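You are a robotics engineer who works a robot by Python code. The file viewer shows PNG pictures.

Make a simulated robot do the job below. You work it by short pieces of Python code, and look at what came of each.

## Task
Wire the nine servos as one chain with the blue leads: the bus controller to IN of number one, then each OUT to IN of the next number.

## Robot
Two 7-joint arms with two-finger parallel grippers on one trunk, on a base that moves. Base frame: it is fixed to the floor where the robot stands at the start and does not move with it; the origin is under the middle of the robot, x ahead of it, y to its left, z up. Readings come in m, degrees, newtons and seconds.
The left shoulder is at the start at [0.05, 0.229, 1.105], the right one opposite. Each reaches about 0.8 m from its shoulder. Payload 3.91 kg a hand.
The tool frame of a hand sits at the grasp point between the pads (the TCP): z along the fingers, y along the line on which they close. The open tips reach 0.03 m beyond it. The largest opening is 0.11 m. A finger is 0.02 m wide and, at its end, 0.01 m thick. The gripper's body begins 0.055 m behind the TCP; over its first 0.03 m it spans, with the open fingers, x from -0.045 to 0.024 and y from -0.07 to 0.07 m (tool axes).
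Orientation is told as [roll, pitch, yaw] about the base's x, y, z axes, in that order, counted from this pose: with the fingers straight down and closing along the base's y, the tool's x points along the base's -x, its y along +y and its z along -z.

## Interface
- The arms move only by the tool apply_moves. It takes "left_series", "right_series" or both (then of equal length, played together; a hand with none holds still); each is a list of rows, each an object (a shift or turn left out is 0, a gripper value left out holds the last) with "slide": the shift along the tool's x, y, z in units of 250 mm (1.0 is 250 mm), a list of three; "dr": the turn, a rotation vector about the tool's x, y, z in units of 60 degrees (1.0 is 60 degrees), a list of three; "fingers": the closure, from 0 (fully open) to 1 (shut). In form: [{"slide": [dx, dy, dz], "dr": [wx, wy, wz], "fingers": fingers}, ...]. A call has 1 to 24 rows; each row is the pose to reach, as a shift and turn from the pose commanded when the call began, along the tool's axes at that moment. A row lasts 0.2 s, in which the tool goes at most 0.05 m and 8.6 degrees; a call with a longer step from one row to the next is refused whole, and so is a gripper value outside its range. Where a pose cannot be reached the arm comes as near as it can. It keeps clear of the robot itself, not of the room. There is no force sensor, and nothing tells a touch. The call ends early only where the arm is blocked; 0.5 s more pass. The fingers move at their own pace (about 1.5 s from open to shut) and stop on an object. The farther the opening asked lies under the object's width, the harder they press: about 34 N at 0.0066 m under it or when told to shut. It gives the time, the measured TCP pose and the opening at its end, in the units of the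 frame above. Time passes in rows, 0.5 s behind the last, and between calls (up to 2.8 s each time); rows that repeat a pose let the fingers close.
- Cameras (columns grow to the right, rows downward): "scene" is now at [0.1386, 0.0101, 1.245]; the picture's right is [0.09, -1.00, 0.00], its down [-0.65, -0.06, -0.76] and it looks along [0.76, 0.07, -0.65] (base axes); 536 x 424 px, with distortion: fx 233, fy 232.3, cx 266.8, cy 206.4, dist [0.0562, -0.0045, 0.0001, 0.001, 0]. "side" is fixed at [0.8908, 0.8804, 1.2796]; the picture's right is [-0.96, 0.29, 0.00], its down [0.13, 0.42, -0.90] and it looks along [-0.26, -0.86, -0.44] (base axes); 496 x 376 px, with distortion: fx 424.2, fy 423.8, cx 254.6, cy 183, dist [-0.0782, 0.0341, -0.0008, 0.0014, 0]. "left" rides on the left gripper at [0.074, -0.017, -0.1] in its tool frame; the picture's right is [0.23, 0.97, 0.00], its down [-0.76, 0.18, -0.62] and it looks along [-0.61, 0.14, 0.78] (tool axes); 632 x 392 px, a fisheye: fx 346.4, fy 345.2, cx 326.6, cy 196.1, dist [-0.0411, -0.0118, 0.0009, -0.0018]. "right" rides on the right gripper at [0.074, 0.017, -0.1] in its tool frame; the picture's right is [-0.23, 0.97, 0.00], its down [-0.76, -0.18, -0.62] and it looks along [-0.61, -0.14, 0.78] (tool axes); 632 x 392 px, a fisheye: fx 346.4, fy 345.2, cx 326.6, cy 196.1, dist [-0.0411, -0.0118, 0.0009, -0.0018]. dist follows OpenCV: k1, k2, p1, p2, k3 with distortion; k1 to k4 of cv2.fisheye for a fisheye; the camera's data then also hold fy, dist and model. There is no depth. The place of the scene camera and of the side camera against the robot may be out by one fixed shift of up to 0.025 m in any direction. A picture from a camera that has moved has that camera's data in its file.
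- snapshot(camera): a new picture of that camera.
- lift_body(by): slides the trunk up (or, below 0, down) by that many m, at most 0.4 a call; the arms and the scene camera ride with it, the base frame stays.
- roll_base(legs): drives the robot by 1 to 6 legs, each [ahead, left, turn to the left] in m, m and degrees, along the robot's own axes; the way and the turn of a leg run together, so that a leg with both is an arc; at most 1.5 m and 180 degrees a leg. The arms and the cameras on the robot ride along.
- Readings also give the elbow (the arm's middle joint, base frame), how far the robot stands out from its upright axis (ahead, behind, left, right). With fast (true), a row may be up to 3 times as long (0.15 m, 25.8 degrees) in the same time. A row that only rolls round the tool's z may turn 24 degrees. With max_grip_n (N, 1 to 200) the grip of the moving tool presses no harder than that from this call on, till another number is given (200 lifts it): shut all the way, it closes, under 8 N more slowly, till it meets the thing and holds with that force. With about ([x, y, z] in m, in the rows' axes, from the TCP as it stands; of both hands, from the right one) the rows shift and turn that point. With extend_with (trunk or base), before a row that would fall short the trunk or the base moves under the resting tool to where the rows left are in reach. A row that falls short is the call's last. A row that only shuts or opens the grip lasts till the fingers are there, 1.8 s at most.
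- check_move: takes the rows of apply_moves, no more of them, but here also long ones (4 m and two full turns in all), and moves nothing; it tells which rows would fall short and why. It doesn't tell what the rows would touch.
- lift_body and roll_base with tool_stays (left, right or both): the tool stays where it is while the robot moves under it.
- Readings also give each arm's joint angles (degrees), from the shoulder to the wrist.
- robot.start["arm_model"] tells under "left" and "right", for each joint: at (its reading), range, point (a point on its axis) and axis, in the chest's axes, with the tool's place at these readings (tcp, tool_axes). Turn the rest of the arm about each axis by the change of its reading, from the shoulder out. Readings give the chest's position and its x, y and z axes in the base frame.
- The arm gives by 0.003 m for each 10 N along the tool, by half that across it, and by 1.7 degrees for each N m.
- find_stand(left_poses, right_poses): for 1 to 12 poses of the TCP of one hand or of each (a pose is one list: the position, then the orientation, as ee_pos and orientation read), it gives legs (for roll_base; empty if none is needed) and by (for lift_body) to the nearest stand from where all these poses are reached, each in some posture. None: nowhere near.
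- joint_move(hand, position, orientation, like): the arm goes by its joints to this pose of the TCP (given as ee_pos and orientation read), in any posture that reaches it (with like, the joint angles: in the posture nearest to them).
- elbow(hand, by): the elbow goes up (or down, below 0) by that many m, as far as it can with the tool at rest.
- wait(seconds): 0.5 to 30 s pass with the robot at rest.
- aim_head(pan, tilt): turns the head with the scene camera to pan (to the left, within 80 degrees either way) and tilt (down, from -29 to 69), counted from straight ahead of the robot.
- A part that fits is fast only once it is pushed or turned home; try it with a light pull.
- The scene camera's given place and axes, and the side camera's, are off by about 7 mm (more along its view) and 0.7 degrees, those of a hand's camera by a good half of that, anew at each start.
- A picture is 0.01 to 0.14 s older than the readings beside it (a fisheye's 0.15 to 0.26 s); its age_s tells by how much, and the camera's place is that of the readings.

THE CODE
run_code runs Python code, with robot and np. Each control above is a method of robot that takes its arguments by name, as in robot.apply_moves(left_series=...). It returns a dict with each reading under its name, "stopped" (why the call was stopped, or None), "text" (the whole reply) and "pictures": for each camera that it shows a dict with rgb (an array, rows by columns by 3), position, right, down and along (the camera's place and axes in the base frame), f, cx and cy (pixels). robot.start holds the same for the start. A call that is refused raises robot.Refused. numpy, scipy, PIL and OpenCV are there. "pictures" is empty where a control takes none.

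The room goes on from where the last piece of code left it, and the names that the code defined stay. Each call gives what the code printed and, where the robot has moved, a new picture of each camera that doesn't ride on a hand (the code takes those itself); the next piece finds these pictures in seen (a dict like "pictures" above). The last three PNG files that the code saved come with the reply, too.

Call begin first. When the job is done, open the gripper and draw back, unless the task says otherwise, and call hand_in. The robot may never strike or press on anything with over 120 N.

Request:
begin()

```text
The code runs in /workdir/runs/start0.
time: 0.0
left_ee_pos: [0.5041, 0.1849, 1.1016]
left_orientation: [-0.1, 0.1, -0.1]
left_finger_gap: 0.11
left_joint angles: [109.8, 34.1, -86.1, 80.1, -75.9, 107.3, -131.2]
left_elbow: [0.3032, 0.386, 1.1969]
right_ee_pos: [0.324, -0.1382, 1.1134]
right_orientation: [0.2, 0.1, 0.0]
right_finger_gap: 0.1099
right_joint angles: [102.1, 37.9, -62.3, 117.6, -63.1, 115.2, -91.8]
right_elbow: [0.2994, -0.4038, 1.1669]
trunk travel left (down, up): [-0.325, 0.178]
robot x, y, heading: [0.0036, 0.0037, 0.2]
stands out: [0.552, 0.295, 0.451, 0.475]
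chest position: [-0.0001, 0.0003, 1.1062]
chest axes: [[1.0, 0.0, 0.0], [0.0, 1.0, 0.0], [0.0, 0.0, 1.0]]
head pan, tilt: [5.3, 40.7]
at 0 s; pictures: scene, side
```

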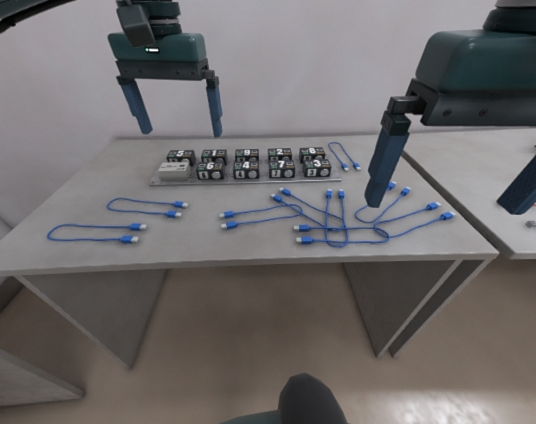

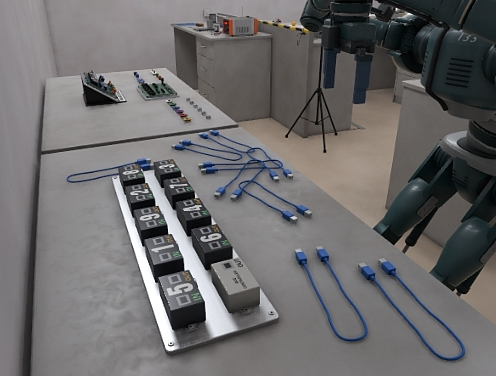

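```python
import PIL.Image as I, cv2
print(robot.start.keys())
print(robot.start['arm_model'])
def save(p,name,scale=1,crop=None):
    a=p['rgb'] if isinstance(p,dict) else p
    if crop: a=a[crop[1]:crop[3],crop[0]:crop[2]]
    a=np.ascontiguousarray(a)
    if scale!=1: a=cv2.resize(a,None,fx=scale,fy=scale,interpolation=cv2.INTER_CUBIC)
    I.fromarray(a).save(name)
for c in ['left','right']:
    r=robot.snapshot(camera=c); p=r['pictures'][c]
    print({k:v for k,v in p.items() if k!='rgb'})
    save(p,c+'.png',2)
save(robot.start['pictures']['side'],'side.png',3)
print([m for m in dir(robot)])
```

```text
dict_keys(['stopped', 'text', 'time', 'left_ee_pos', 'left_orientation', 'left_finger_gap', 'left_joint angles', 'left_elbow', 'right_ee_pos', 'right_orientation', 'right_finger_gap', 'right_joint angles', 'right_elbow', 'trunk travel left (down, up)', 'robot x, y, heading', 'stands out', 'chest position', 'chest axes', 'head pan, tilt', 'pictures', 'arm_model'])
{'left': {'at': [109.75, 34.08, -86.07, 80.11, -75.95, 107.3, -131.21], 'range': [[-66.0, 170.0], [-23.0, 147.0], [-147.0, 147.0], [2.0, 144.0], [-164.0, 164.0], [-115.0, 115.0], [-172.0, 172.0]], 'point': [[0.05, 0.1646, 0.0], [0.05, 0.229, 0.0], [0.1225, 0.2811, 0.026], [0.3017, 0.3862, 0.0918], [0.3758, 0.3312, 0.1251], [0.5042, 0.1847, 0.1858], [0.5042, 0.1847, 0.1308]], 'axis': [[0.0, -1.0, 0.0], [-0.338, 0.0, 0.9412], [-0.7795, -0.5604, -0.2799], [0.3733, -0.0567, -0.926], [-0.6294, 0.7178, -0.2977], [0.7518, 0.6594, 0.0005], [-0.0006, -0.0001, 1.0]], 'slides': [False, False, False, False, False, False, False], 'tcp': [0.5043, 0.1848, -0.0042], 'tool_axes': [[-1.0, -0.0007, -0.0006], [-0.0007, 1.0, 0.0001], [0.0006, 0.0001, -1.0]]}, 'right': {'at': [102.11, 37.95, -62.34, 117.6, -63.07, 115.16, -91.77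], 'range': [[-66.0, 170.0], [-23.0, 147.0], [-147.0, 147.0], [2.0, 144.0], [-164.0, 164.0], [-115.0, 115.0], [-172.0, 172.0]], 'point': [[0.05, -0.1646, 0.0], [0.05, -0.229, 0.0], [0.1217, -0.2862, 0.0154], [0.2977, -0.4057, 0.0626], [0.3181, -0.3233, 0.1118], [0.3239, -0.1389, 0.1989], [0.324, -0.1388, 0.1439]], 'axis': [[0.0, -1.0, 0.0], [0.2097, 0.0, -0.9778], [0.771, -0.615, 0.1654], [-0.4649, -0.3661, 0.8062], [0.0284, 0.9039, 0.4268], [-0.9995, 0.0316, -0.0003], [0.0004, 0.0018, -1.0]], 'slides': [False, False, False, False, False, False, False], 'tcp': [0.324, -0.1386, 0.0089], 'tool_axes': [[-1.0, 0.0006, -0.0004], [0.0006, 1.0, 0.0018], [0.0004, 0.0018, -1.0]]}}
{'position': array([0.4287, 0.1687, 1.2008]), 'right': array([-2.285e-01,  9.736e-01, -6.000e-04]), 'down': array([0.7611, 0.1791, 0.6235]), 'along': array([ 0.6071,  0.1419, -0.7819]), 'f': 346.4, 'cx': 326.6, 'cy': 196.1, 'fy': 345.2, 'dist': array([-0.0411, -0.0118,  0.0009, -0.0018]), 'model': 'fisheye', 'age_s': 0.225}
{'position': array([ 0.2499, -0.1225,  1.2139]), 'right': array([0.2283, 0.9736, 0.0017]), 'down': array([ 0.7604, -0.1794,  0.6242]), 'along': array([ 0.608 , -0.1413, -0.7813]), 'f': 346.4, 'cx': 326.6, 'cy': 196.1, 'fy': 345.2, 'dist': array([-0.0411, -0.0118,  0.0009, -0.0018]), 'model': 'fisheye', 'age_s': 0.234}
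['Refused', '__class__', '__delattr__', '__dict__', '__dir__', '__doc__', '__eq__', '__firstlineno__', '__format__', '__ge__', '__getattr__', '__getattribute__', '__getstate__', '__gt__', '__hash__', '__init__', '__init_subclass__', '__le__', '__lt__', '__module__', '__ne__', '__new__', '__reduce__', '__reduce_ex__', '__repr__', '__setattr__', '__sizeof__', '__static_attributes__', '__str__', '__subclasshook__', '__weakref__', '_answer', '_n', 'start']
at 0 s; pictures: left.png, right.png, side.png
```

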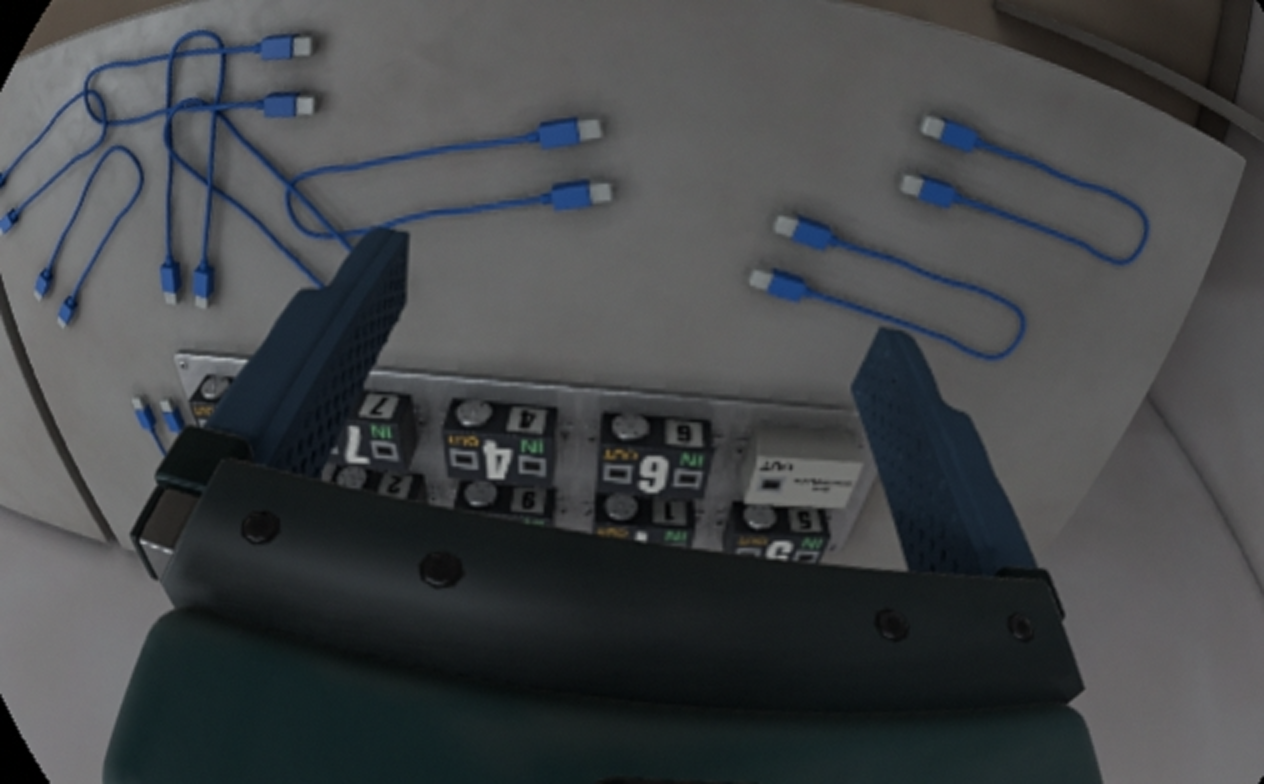

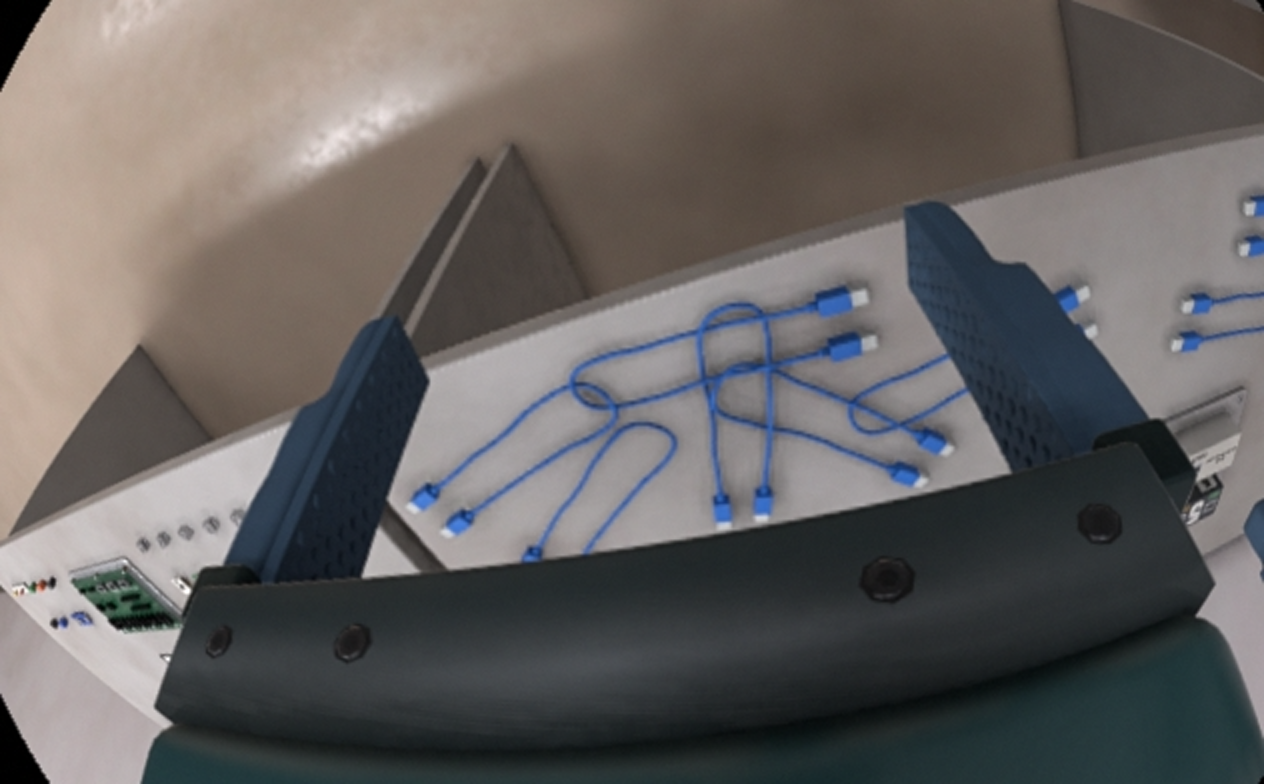

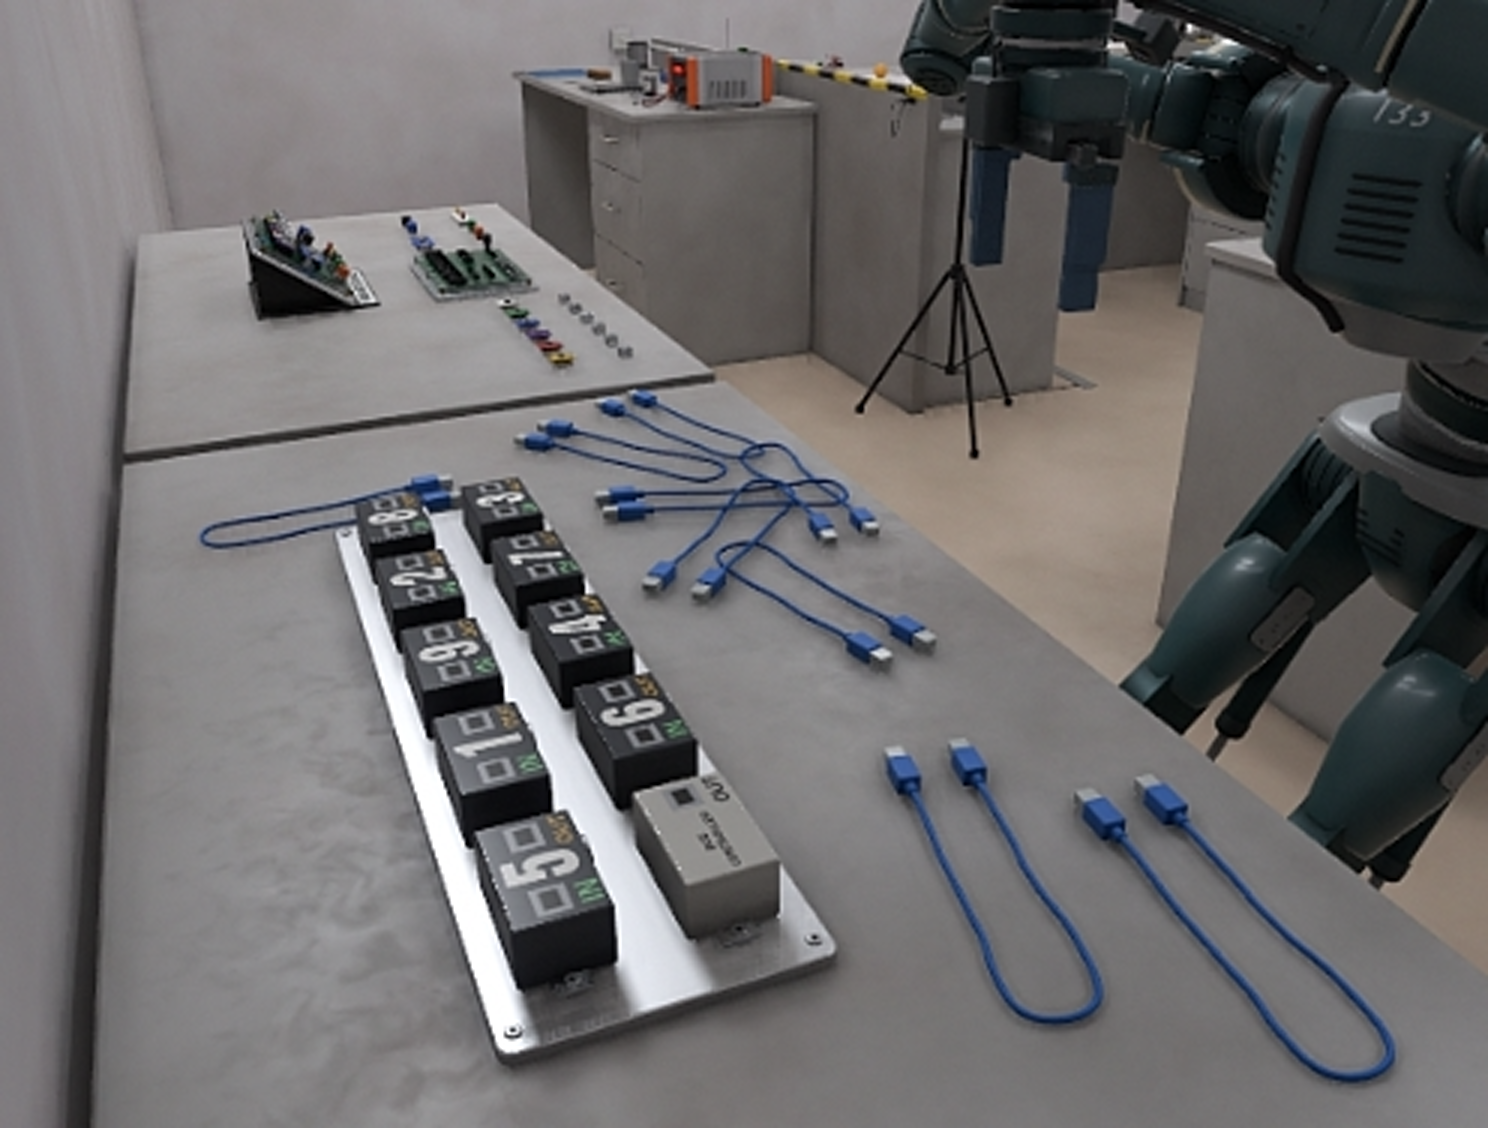

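```python
import time
from scipy.spatial.transform import Rotation as Rot
from scipy.optimize import least_squares
np.set_printoptions(precision=4,suppress=True,linewidth=150)
R0=np.diag([-1.,1,-1])
def o2R(o): return Rot.from_euler('xyz',o,degrees=True).as_matrix()@R0
def R2o(R): return Rot.from_matrix(R@R0.T).as_euler('xyz',degrees=True)
def Kof(p): return np.array([[p['f'],0,p['cx']],[0,p.get('fy',p['f']),p['cy']],[0,0,1.]])
def Rc(p):
    M=np.stack([p['right'],p['down'],p['along']],1); U,_,V=np.linalg.svd(M); return U@V
def fish(p): return p.get('model')=='fisheye'
def proj(p,X):
    X=np.atleast_2d(np.array(X,float)); Y=(X-p['position'])@Rc(p)
    if fish(p):
        r=np.hypot(Y[:,0],Y[:,1])+1e-12; th=np.arctan2(r,Y[:,2]); k=p['dist']
        td=th*(1+k[0]*th**2+k[1]*th**4+k[2]*th**6+k[3]*th**8)
        return np.stack([p['f']*td*Y[:,0]/r+p['cx'],p['fy']*td*Y[:,1]/r+p['cy']],1)
    return cv2.projectPoints(Y,np.zeros(3),np.zeros(3),Kof(p),np.array(p['dist'],float))[0][:,0]
def ray(p,uv):
    uv=np.atleast_2d(np.array(uv,float))
    if fish(p):
        x=(uv[:,0]-p['cx'])/p['f']; y=(uv[:,1]-p['cy'])/p['fy']; td=np.hypot(x,y)+1e-12; th=td.copy(); k=p['dist']
        for _ in range(20): th=td/(1+k[0]*th**2+k[1]*th**4+k[2]*th**6+k[3]*th**8)
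        d=np.stack([np.sin(th)*x/td,np.sin(th)*y/td,np.cos(th)],1)
    else:
        n=cv2.undistortPoints(uv[:,None],Kof(p),np.array(p['dist'],float))[:,0]; d=np.c_[n,np.ones(len(n))]; d/=np.linalg.norm(d,axis=1)[:,None]
    return d@Rc(p).T
def onz(p,uv,z):
    d=ray(p,uv); return p['position']+d*((z-p['position'][2])/d[:,2])[:,None]
def tri(obs):
    A=np.zeros((3,3));b=np.zeros(3)
    for p,uv in obs:
        d=ray(p,uv)[0]; M=np.eye(3)-np.outer(d,d); A+=M; b+=M@p['position']
    X=np.linalg.solve(A,b); return X,[np.round(proj(p,X)[0]-uv,1) for p,uv in obs]
L0=robot.snapshot(camera='left'); print(L0.keys()); L0=L0['pictures']['left']; Rr0=robot.snapshot(camera='right')['pictures']['right']
S0=robot.start['pictures']['side']; C0=robot.start['pictures']['scene']
print({k:v for k,v in S0.items() if k!='rgb'})
h=lambda u,v,s:((u+.5)/s-.5,(v+.5)/s-.5)
print(tri([(L0,h(301,46,2)),(Rr0,h(858,297,2)),(S0,h(868,527,3))]))
print(tri([(L0,h(590,128,2)),(Rr0,h(1082,293,2)),(S0,h(925,640,3))]))
print(tri([(L0,h(932,127,2)),(S0,h(1147,783,3))]))
print(tri([(L0,h(772,484,2)),(S0,h(683,796,3))]))
print(tri([(L0,h(689,480,2)),(S0,h(621,734,3))]))
print(tri([(L0,h(619,472,2)),(S0,h(611,694,3))]))
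save(C0,'scene.png',3)
```

```text
dict_keys(['stopped', 'text', 'taken', 'pictures'])
{'position': array([0.8908, 0.8804, 1.2796]), 'right': array([-0.9572,  0.2893,  0.    ]), 'down': array([ 0.1269,  0.42  , -0.8986]), 'along': array([-0.26  , -0.8602, -0.4388]), 'f': 424.2, 'cx': 254.6, 'cy': 183.0, 'fy': 423.8, 'dist': array([-0.0782,  0.0341, -0.0008,  0.0014,  0.    ]), 'model': 'radial', 'age_s': 0.063}
(array([ 0.5176, -0.0353,  0.8133]), [array([-5.1, -0.7]), array([2.1, 3.4]), array([1.6, 2.6])])
(array([0.5466, 0.1542, 0.8145]), [array([-3.8, -1.6]), array([1.4, 3. ]), array([1.7, 1.9])])
(array([0.4902, 0.3522, 0.8196]), [array([-0.3,  0.2]), array([0.2, 0. ])])
(array([0.7673, 0.3335, 0.8544]), [array([-2.4,  2.7]), array([2.8, 1.8])])
(array([0.7848, 0.2714, 0.8533]), [array([-4.8,  5.9]), array([5.1, 3.8])])
(array([0.7846, 0.2216, 0.8526]), [array([-3.2,  4.1]), array([3.1, 2.6])])
at 0 s; pictures: scene.png
```

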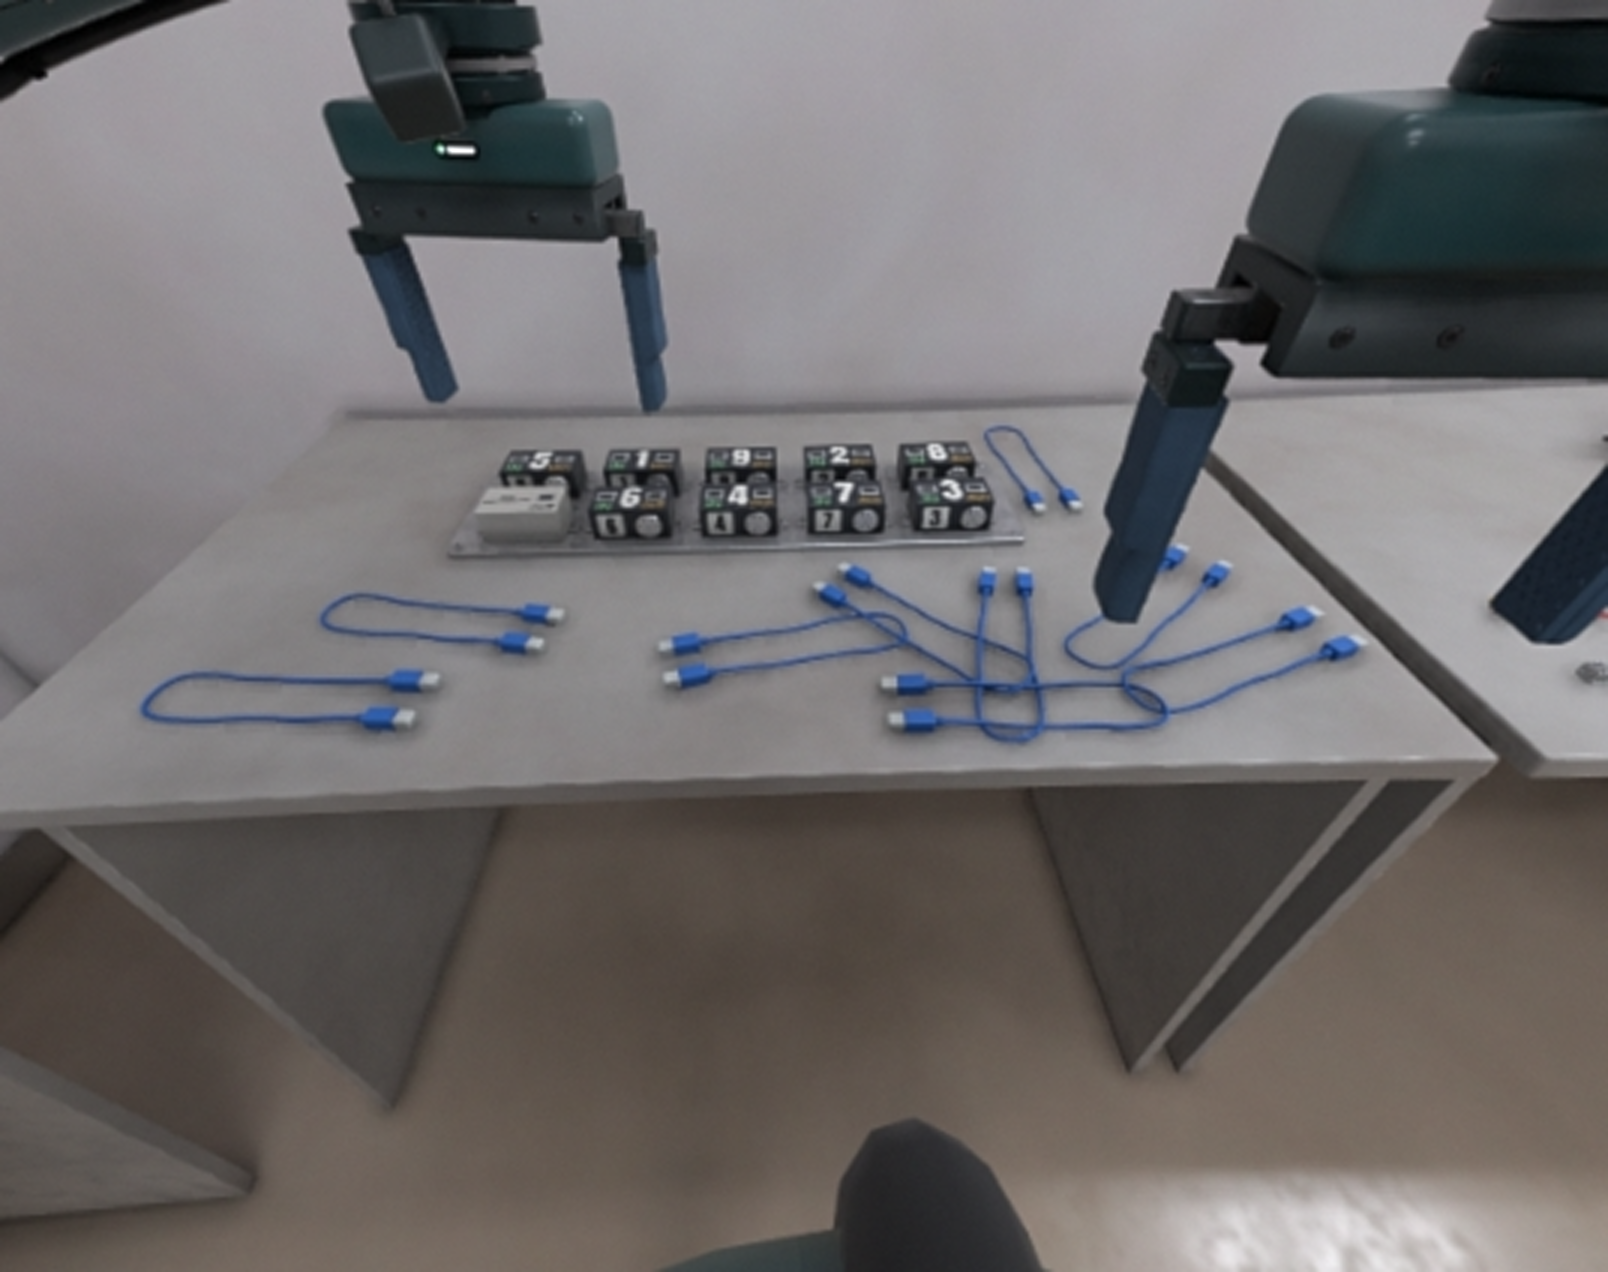

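```python
from scipy.spatial.transform import Slerp
ST=dict(robot.start)
def upd(r):
    for k,v in r.items():
        if k not in('pictures',): ST[k]=v
    if r.get('stopped'): print('STOPPED:',r['stopped'])
    return r
def pose(hn): return np.array(ST[hn+'_ee_pos'],float),o2R(ST[hn+'_orientation'])
def gap(hn): return ST[hn+'_finger_gap']
def st():
    for hn in('left','right'): print(hn,ST[hn+'_ee_pos'],ST[hn+'_orientation'],'gap',gap(hn),'q',ST[hn+'_joint angles'],'elb',ST[hn+'_elbow'])
    print('t',ST['time'],'base',ST['robot x, y, heading'],'chest',ST['chest position'],'out',ST['stands out'],ST['trunk travel left (down, up)'])
def row(p0,Ra,p,R,f=None):
    d={'slide':[float(x) for x in Ra.T@(p-p0)/0.25],'dr':[float(x) for x in Rot.from_matrix(Ra.T@R).as_rotvec(degrees=True)/60]}
    if f is not None: d['fingers']=float(f)
    return d
def nsteps(p0,Ra,p,R,v,w):
    return max(1,int(np.ceil(max(np.linalg.norm(p-p0)/v,np.degrees(Rot.from_matrix(Ra.T@R).magnitude())/w))))
def interp(p0,Ra,p,R,n):
    rv=Rot.from_matrix(Ra.T@R).as_rotvec()
    return [(p0+(p-p0)*(i+1)/n,Ra@Rot.from_rotvec(rv*(i+1)/n).as_matrix()) for i in range(n)]
def play(paths,f={},**kw):
    # paths: hand -> list of poses (same length)
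    n=len(next(iter(paths.values()))); base={hn:pose(hn) for hn in paths}
    for i in range(0,n,24):
        a={hn+'_series':[row(*base[hn],p,R,f.get(hn)) for p,R in paths[hn][i:i+24]] for hn in paths}
        r=upd(robot.apply_moves(**a,**kw))
        if r.get('stopped'): break
        base={hn:paths[hn][min(i+24,n)-1] for hn in paths}
    for hn in paths:
        p,R=pose(hn); e=np.linalg.norm(p-paths[hn][-1][0]); ea=np.degrees(Rot.from_matrix(R.T@paths[hn][-1][1]).magnitude())
        if e>0.003 or ea>1.5: print('SHORT',hn,round(e,4),round(ea,1),r['text'][:300])
    return r
def mv(hn,p=None,R=None,f=None,v=0.03,w=6,**kw):
    p0,Ra=pose(hn); p=p0 if p is None else np.array(p,float); R=Ra if R is None else R
    return play({hn:interp(p0,Ra,p,R,nsteps(p0,Ra,p,R,v,w))},{hn:f},**kw)
def mv2(tg,v=0.03,w=6,**kw):
    n=max(nsteps(*pose(hn),np.array(p,float),R,v,w) for hn,(p,R) in tg.items())
    return play({hn:interp(*pose(hn),np.array(p,float),R,n) for hn,(p,R) in tg.items()},**kw)
def grip(hn,opening,**kw):
    return upd(robot.apply_moves(**{hn+'_series':[{'fingers':float(1-opening/0.11)}]},**kw))
PICS=[]
def snap(c):
    r=robot.snapshot(camera=c); p=r['pictures'][c]; p['cam']=c
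    if c in('left','right'): p['tp'],p['tR']=pose(c); p['gap']=gap(c)
    p['base']=list(ST['robot x, y, heading']); p['id']=len(PICS); PICS.append(p); return p
AM=robot.start['arm_model']
def fk(hn,q,full=False):
    m=AM[hn]; R=np.eye(3); t=np.zeros(3); pts=[];axs=[]
    for i in range(7):
        pt=R@np.array(m['point'][i])+t; ax=R@np.array(m['axis'][i]); ax/=np.linalg.norm(ax); pts.append(pt); axs.append(ax)
        Ri=Rot.from_rotvec(ax*np.radians(q[i]-m['at'][i])).as_matrix(); R=Ri@R; t=Ri@(t-pt)+pt
    p=R@np.array(m['tcp'])+t; RR=R@np.array(m['tool_axes']).T
    return (p,RR,np.array(pts),np.array(axs)) if full else (p,RR)
mv('left',[0.52,0.40,0.96],o2R([0,15,0]))
st()
p,R=fk('left',ST['left_joint angles']); print(p+ST['chest position'],R2o(R))
a=snap('left'); save(a,'a.png',2)
```

```text
left [0.5213, 0.4001, 0.9603] [-0.1, 14.8, 0.0] gap 0.11 q [99.3, 47.3, -99.2, 59.9, -80.1, 105.5, -167.4] elb [0.2716, 0.4432, 1.1328]
right [0.324, -0.1384, 1.1134] [0.2, 0.1, 0.0] gap 0.1099 q [102.5, 37.8, -62.2, 117.2, -62.7, 115.5, -91.8] elb [0.2979, -0.4024, 1.1669]
t 2.4 base [0.0036, 0.0037, 0.2] chest [-0.0004, 0.0004, 1.1027] out [0.618, 0.295, 0.506, 0.474] [-0.325, 0.178]
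[0.521  0.3998 0.9604] [-0.1128 14.7219 -0.059 ]
at 2 s; pictures: scene, side, a.png
```

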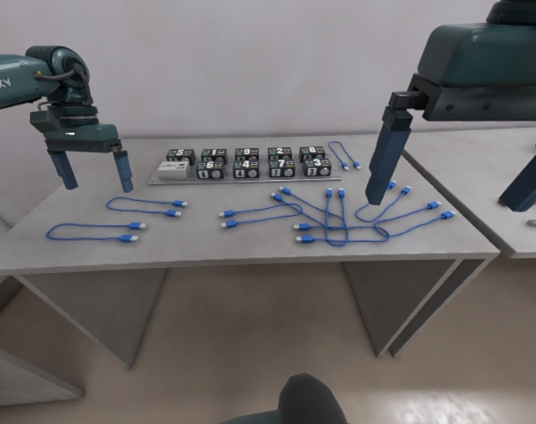

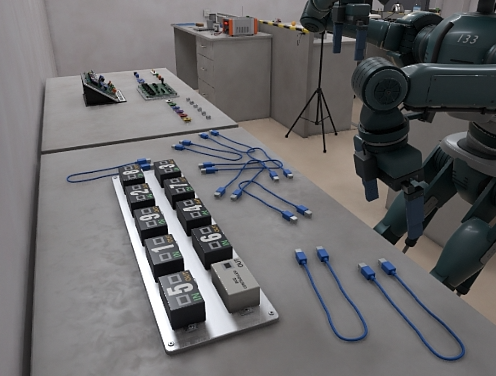

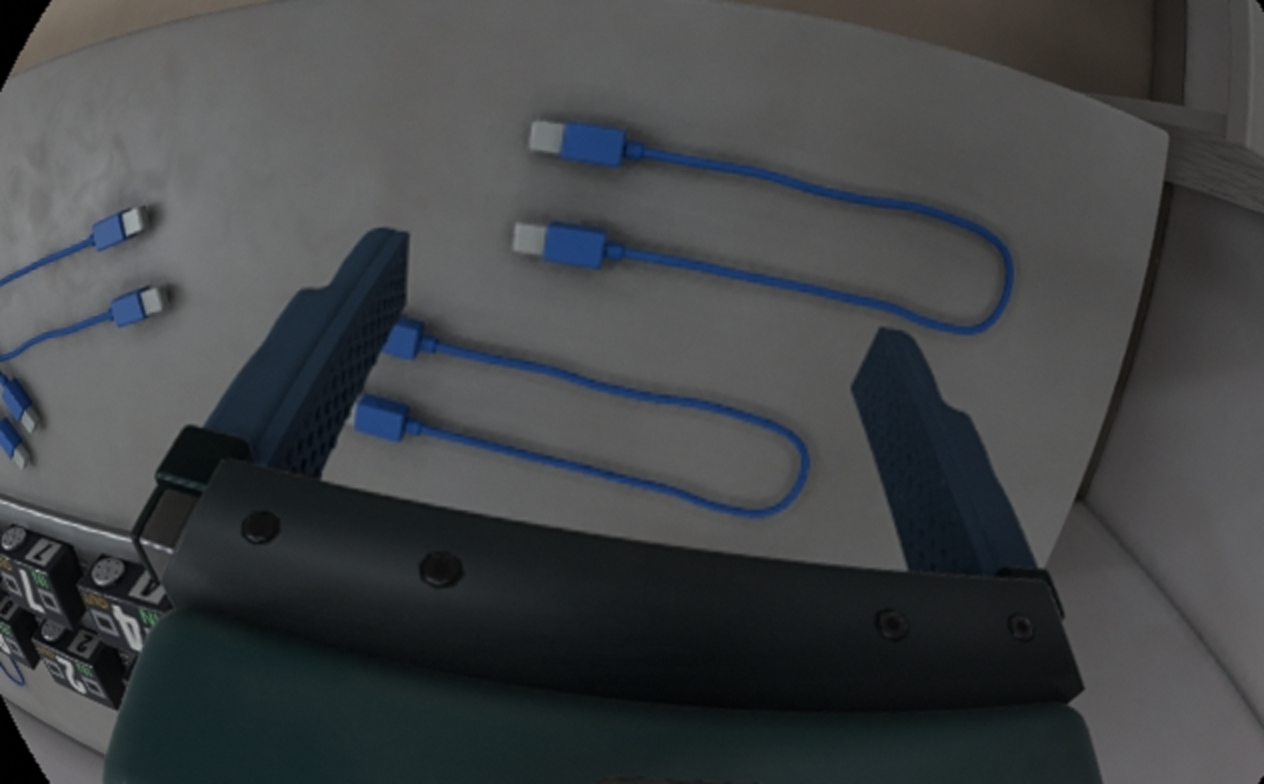

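```python
mv('left',[0.53,0.36,0.87],o2R([0,10,-10])); a1=snap('left'); save(a1,'a.png',2)
mv('left',[0.51,0.33,0.88],o2R([0,-20,0]) if False else Rot.from_euler('z',70,degrees=True).as_matrix()@o2R([0,-20,0])); a2=snap('left'); save(a2,'b.png',2)
st()
```

```text
left [0.5114, 0.3302, 0.8799] [0.1, -19.9, 70.0] gap 0.11 q [91.5, 50.6, -101.8, 94.1, -107.9, 87.8, -64.6] elb [0.2648, 0.4553, 1.1121]
right [0.3239, -0.1382, 1.1131] [0.2, 0.1, 0.0] gap 0.1099 q [101.3, 38.3, -62.7, 118.5, -63.8, 114.6, -91.8] elb [0.2989, -0.4091, 1.168]
t 7.2 base [0.0036, 0.0037, 0.2] chest [0.0003, -0.0007, 1.1119] out [0.581, 0.295, 0.523, 0.476] [-0.325, 0.178]
at 7 s; pictures: scene, side, a.png, b.png
```

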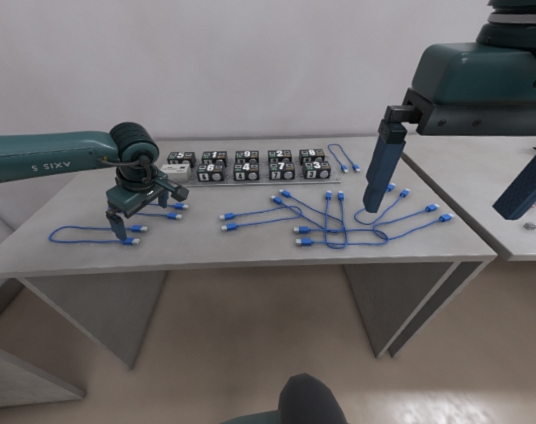

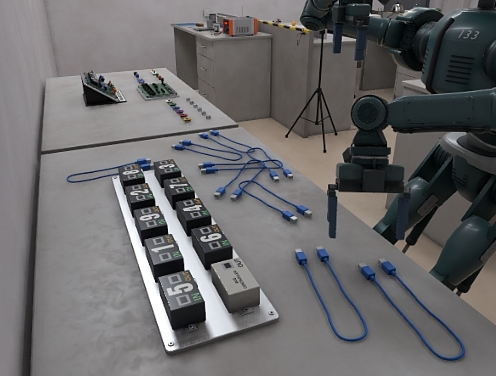

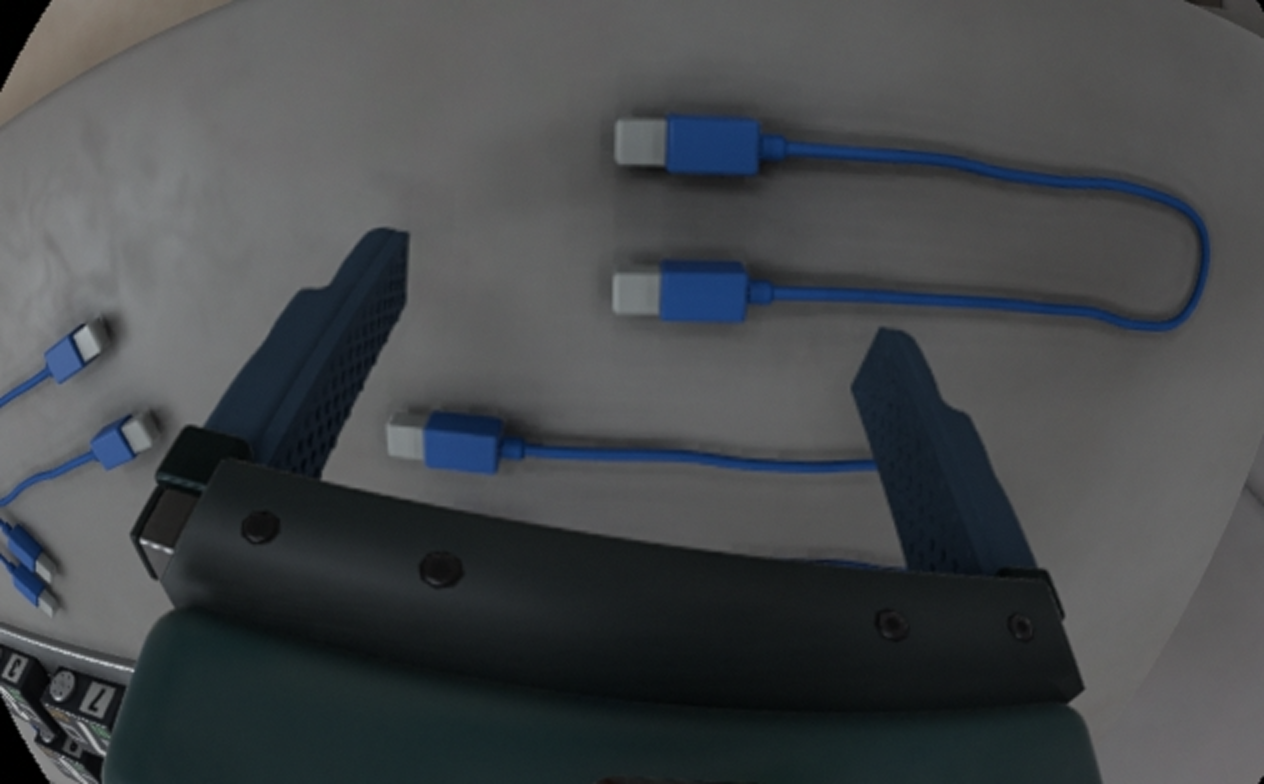

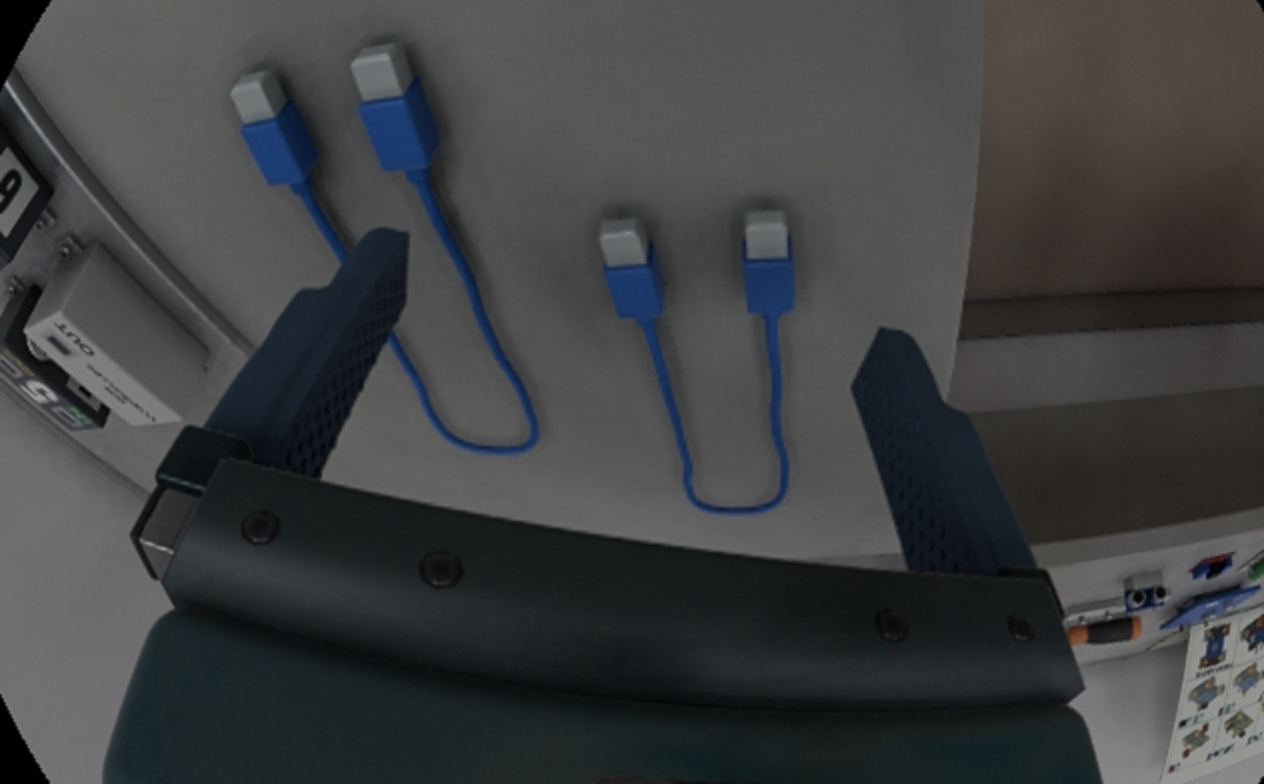

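```python
def zoom(p,c,w,hh,s,name=None,gam=0.7,grid=10,pts=None,lines=None):
    a=p['rgb']; x0=int(round(c[0]-w/2)); y0=int(round(c[1]-hh/2))
    M=np.array([[1/s,0,x0-0.5+0.5/s],[0,1/s,y0-0.5+0.5/s]])
    b=cv2.warpAffine(a,M,(w*s,hh*s),flags=cv2.INTER_CUBIC|cv2.WARP_INVERSE_MAP)
    b=(255*(b/255.)**gam).astype(np.uint8)
    T=lambda u:(int(round(((u[0]-x0+0.5)*s-0.5)*16)),int(round(((u[1]-y0+0.5)*s-0.5)*16)))
    if grid:
        for x in range((x0//grid+1)*grid,x0+w,grid):
            X=int((x-x0+.5)*s); cv2.line(b,(X,0),(X,8),(255,255,0),1); cv2.putText(b,str(x),(X-12,20),0,0.4,(255,255,0),1)
        for y in range((y0//grid+1)*grid,y0+hh,grid):
            Y=int((y-y0+.5)*s); cv2.line(b,(0,Y),(8,Y),(255,255,0),1); cv2.putText(b,str(y),(10,Y+4),0,0.4,(255,255,0),1)
    if lines is not None:
        for u,v in lines: cv2.line(b,T(u),T(v),(255,0,0),1,cv2.LINE_AA,4)
    if pts is not None:
        for u in pts: cv2.circle(b,T(u),24,(0,255,0),-1,cv2.LINE_AA,4)
    if name: I.fromarray(b).save(name)
    return b
zoom(a1,(350,110),120,130,8,'a.png'); zoom(a2,(180,60),140,100,8,'b.png'); zoom(a2,(350,135),130,80,8,'c.png')
print(tri([(a1,h(760,121,2)),(a2,h(791,313,2))]))
print(tri([(a1,h(759,174,2)),(a2,h(750,313,2))]))
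print(tri([(a1,h(667,121,2)),(a2,h(791,259,2))]))
print(tri([(a1,h(667,173,2)),(a2,h(746,259,2))]))
```

```text
(array([0.4838, 0.382 , 0.8234]), [array([-0.2, -2.2]), array([-1.8,  0.4])])
(array([0.4961, 0.3829, 0.8227]), [array([-0.3, -3.3]), array([-2.6,  0.7])])
(array([0.4849, 0.3607, 0.8222]), [array([-0.5, -3.6]), array([-3.1,  0.7])])
(array([0.4971, 0.3615, 0.8216]), [array([-0.5, -4.2]), array([-3.7,  1. ])])
at 7 s; pictures: a.png, b.png, c.png
```

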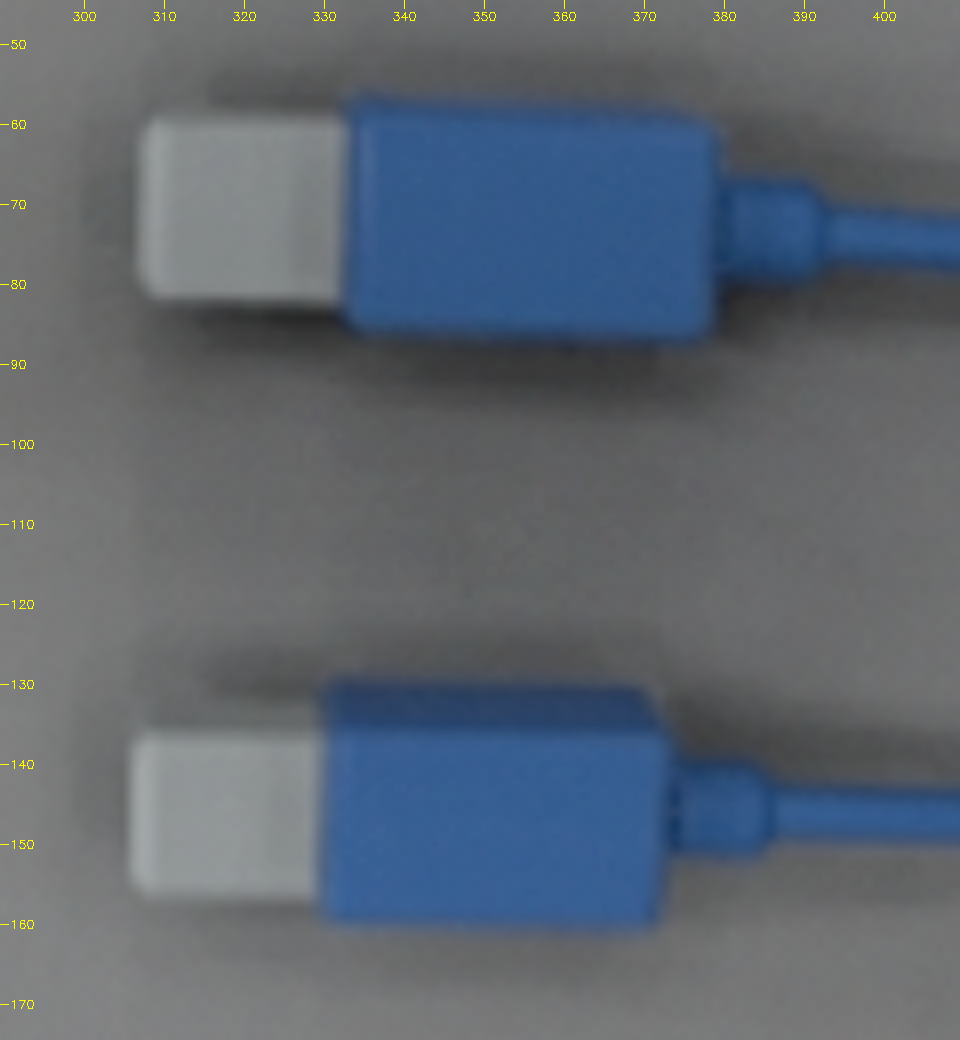

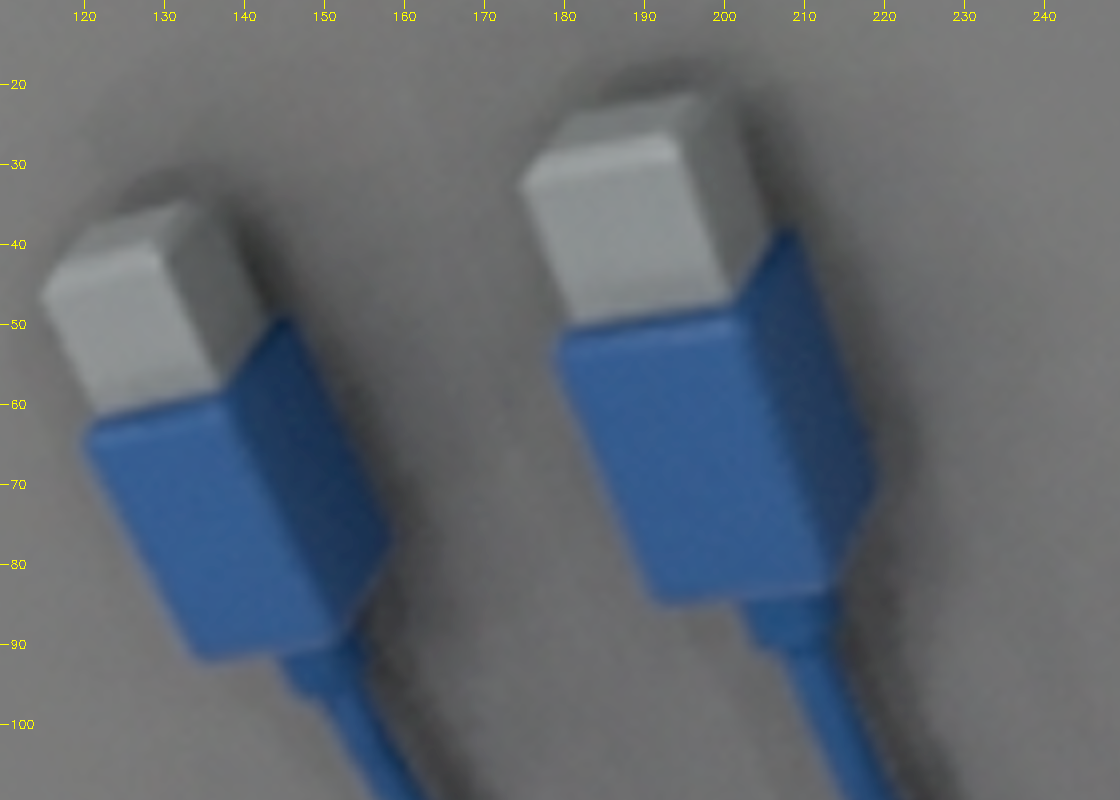

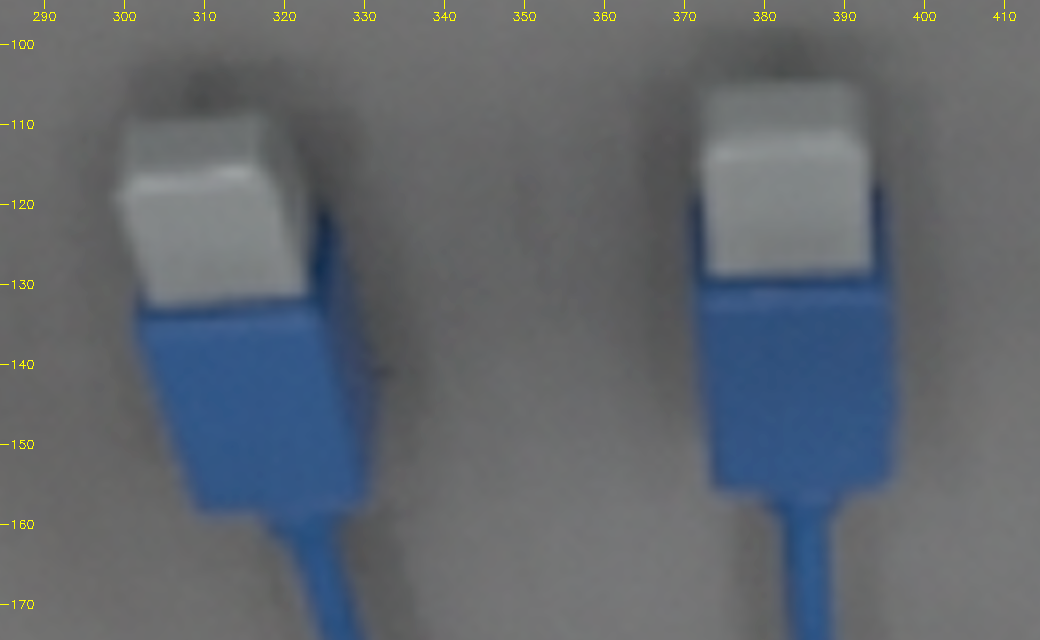

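```python
def ony(p,uv,y):
    d=ray(p,uv)[0]; return p['position']+d*(y-p['position'][1])/d[1]
for uv in [(1322,430),(1230,560),(1160,650),(1120,690),(1265,260),(1340,740),(1290,820)]:
    print(uv,[ony(S0,h(*uv,3),y) for y in(-0.1,0,0.1)])
for uv in [(0,815),(800,780),(1495,760),(340,412),(1195,402),(450,555),(1025,540)]:
    print(uv,onz(C0,h(*uv,3),0.812))
for uv in [(125,462),(92,1100),(715,380),(1480,970),(500,1060),(836,955),(335,528)]:
    print(uv,onz(S0,h(*uv,3),0.812))
mv('left',[0.50,0.25,1.0],o2R([0,0,60]))
r=robot.aim_head(pan=0,tilt=69); upd(r); save(snap('scene'),'a.png',2)
print(ST['stands out'])
```

```text
(1322, 430) [array([ 0.0062, -0.1   ,  0.8314]), array([0.0964, 0.    , 0.8771]), array([0.1866, 0.1   , 0.9228])]
(1230, 560) [array([ 0.0911, -0.1   ,  0.6967]), array([0.1727, 0.    , 0.7562]), array([0.2542, 0.1   , 0.8156])]
(1160, 650) [array([ 0.1597, -0.1   ,  0.6006]), array([0.2343, 0.    , 0.6699]), array([0.3089, 0.1   , 0.7391])]
(1120, 690) [array([ 0.2019, -0.1   ,  0.5589]), array([ 0.2721, -0.    ,  0.6324]), array([0.3424, 0.1   , 0.7059])]
(1265, 260) [array([ 0.1102, -0.1   ,  1.0105]), array([0.1898, 0.    , 1.0379]), array([0.2694, 0.1   , 1.0654])]
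(1340, 740) [array([-0.1135, -0.1   ,  0.4297]), array([-0.011 ,  0.    ,  0.5164]), array([0.0914, 0.1   , 0.6031])]
(1290, 820) [array([-0.0667, -0.1   ,  0.3231]), array([ 0.031 , -0.    ,  0.4207]), array([0.1286, 0.1   , 0.5182])]
(0, 815) [[0.3852 0.5856 0.812 ]]
(800, 780) [[0.4572 0.0407 0.812 ]]
(1495, 760) [[ 0.5293 -0.4692  0.812 ]]
(340, 412) [[1.0289 0.7431 0.812 ]]
(1195, 402) [[ 1.1765 -0.4647  0.812 ]]
(450, 555) [[0.7118 0.4345 0.812 ]]
(1025, 540) [[ 0.7971 -0.1735  0.812 ]]
(125, 462) [[ 1.1678 -0.4124  0.812 ]]
(92, 1100) [[1.0691 0.4187 0.812 ]]
(715, 380) [[ 0.5392 -0.4818  0.812 ]]
(1480, 970) [[0.4075 0.5345 0.812 ]]
(500, 1060) [[0.8876 0.4449 0.812 ]]
(836, 955) [[0.7153 0.4247 0.812 ]]
(335, 528) [[ 0.962  -0.1872  0.812 ]]
[0.566, 0.295, 0.505, 0.476]
at 10 s; pictures: scene, side, a.png
```

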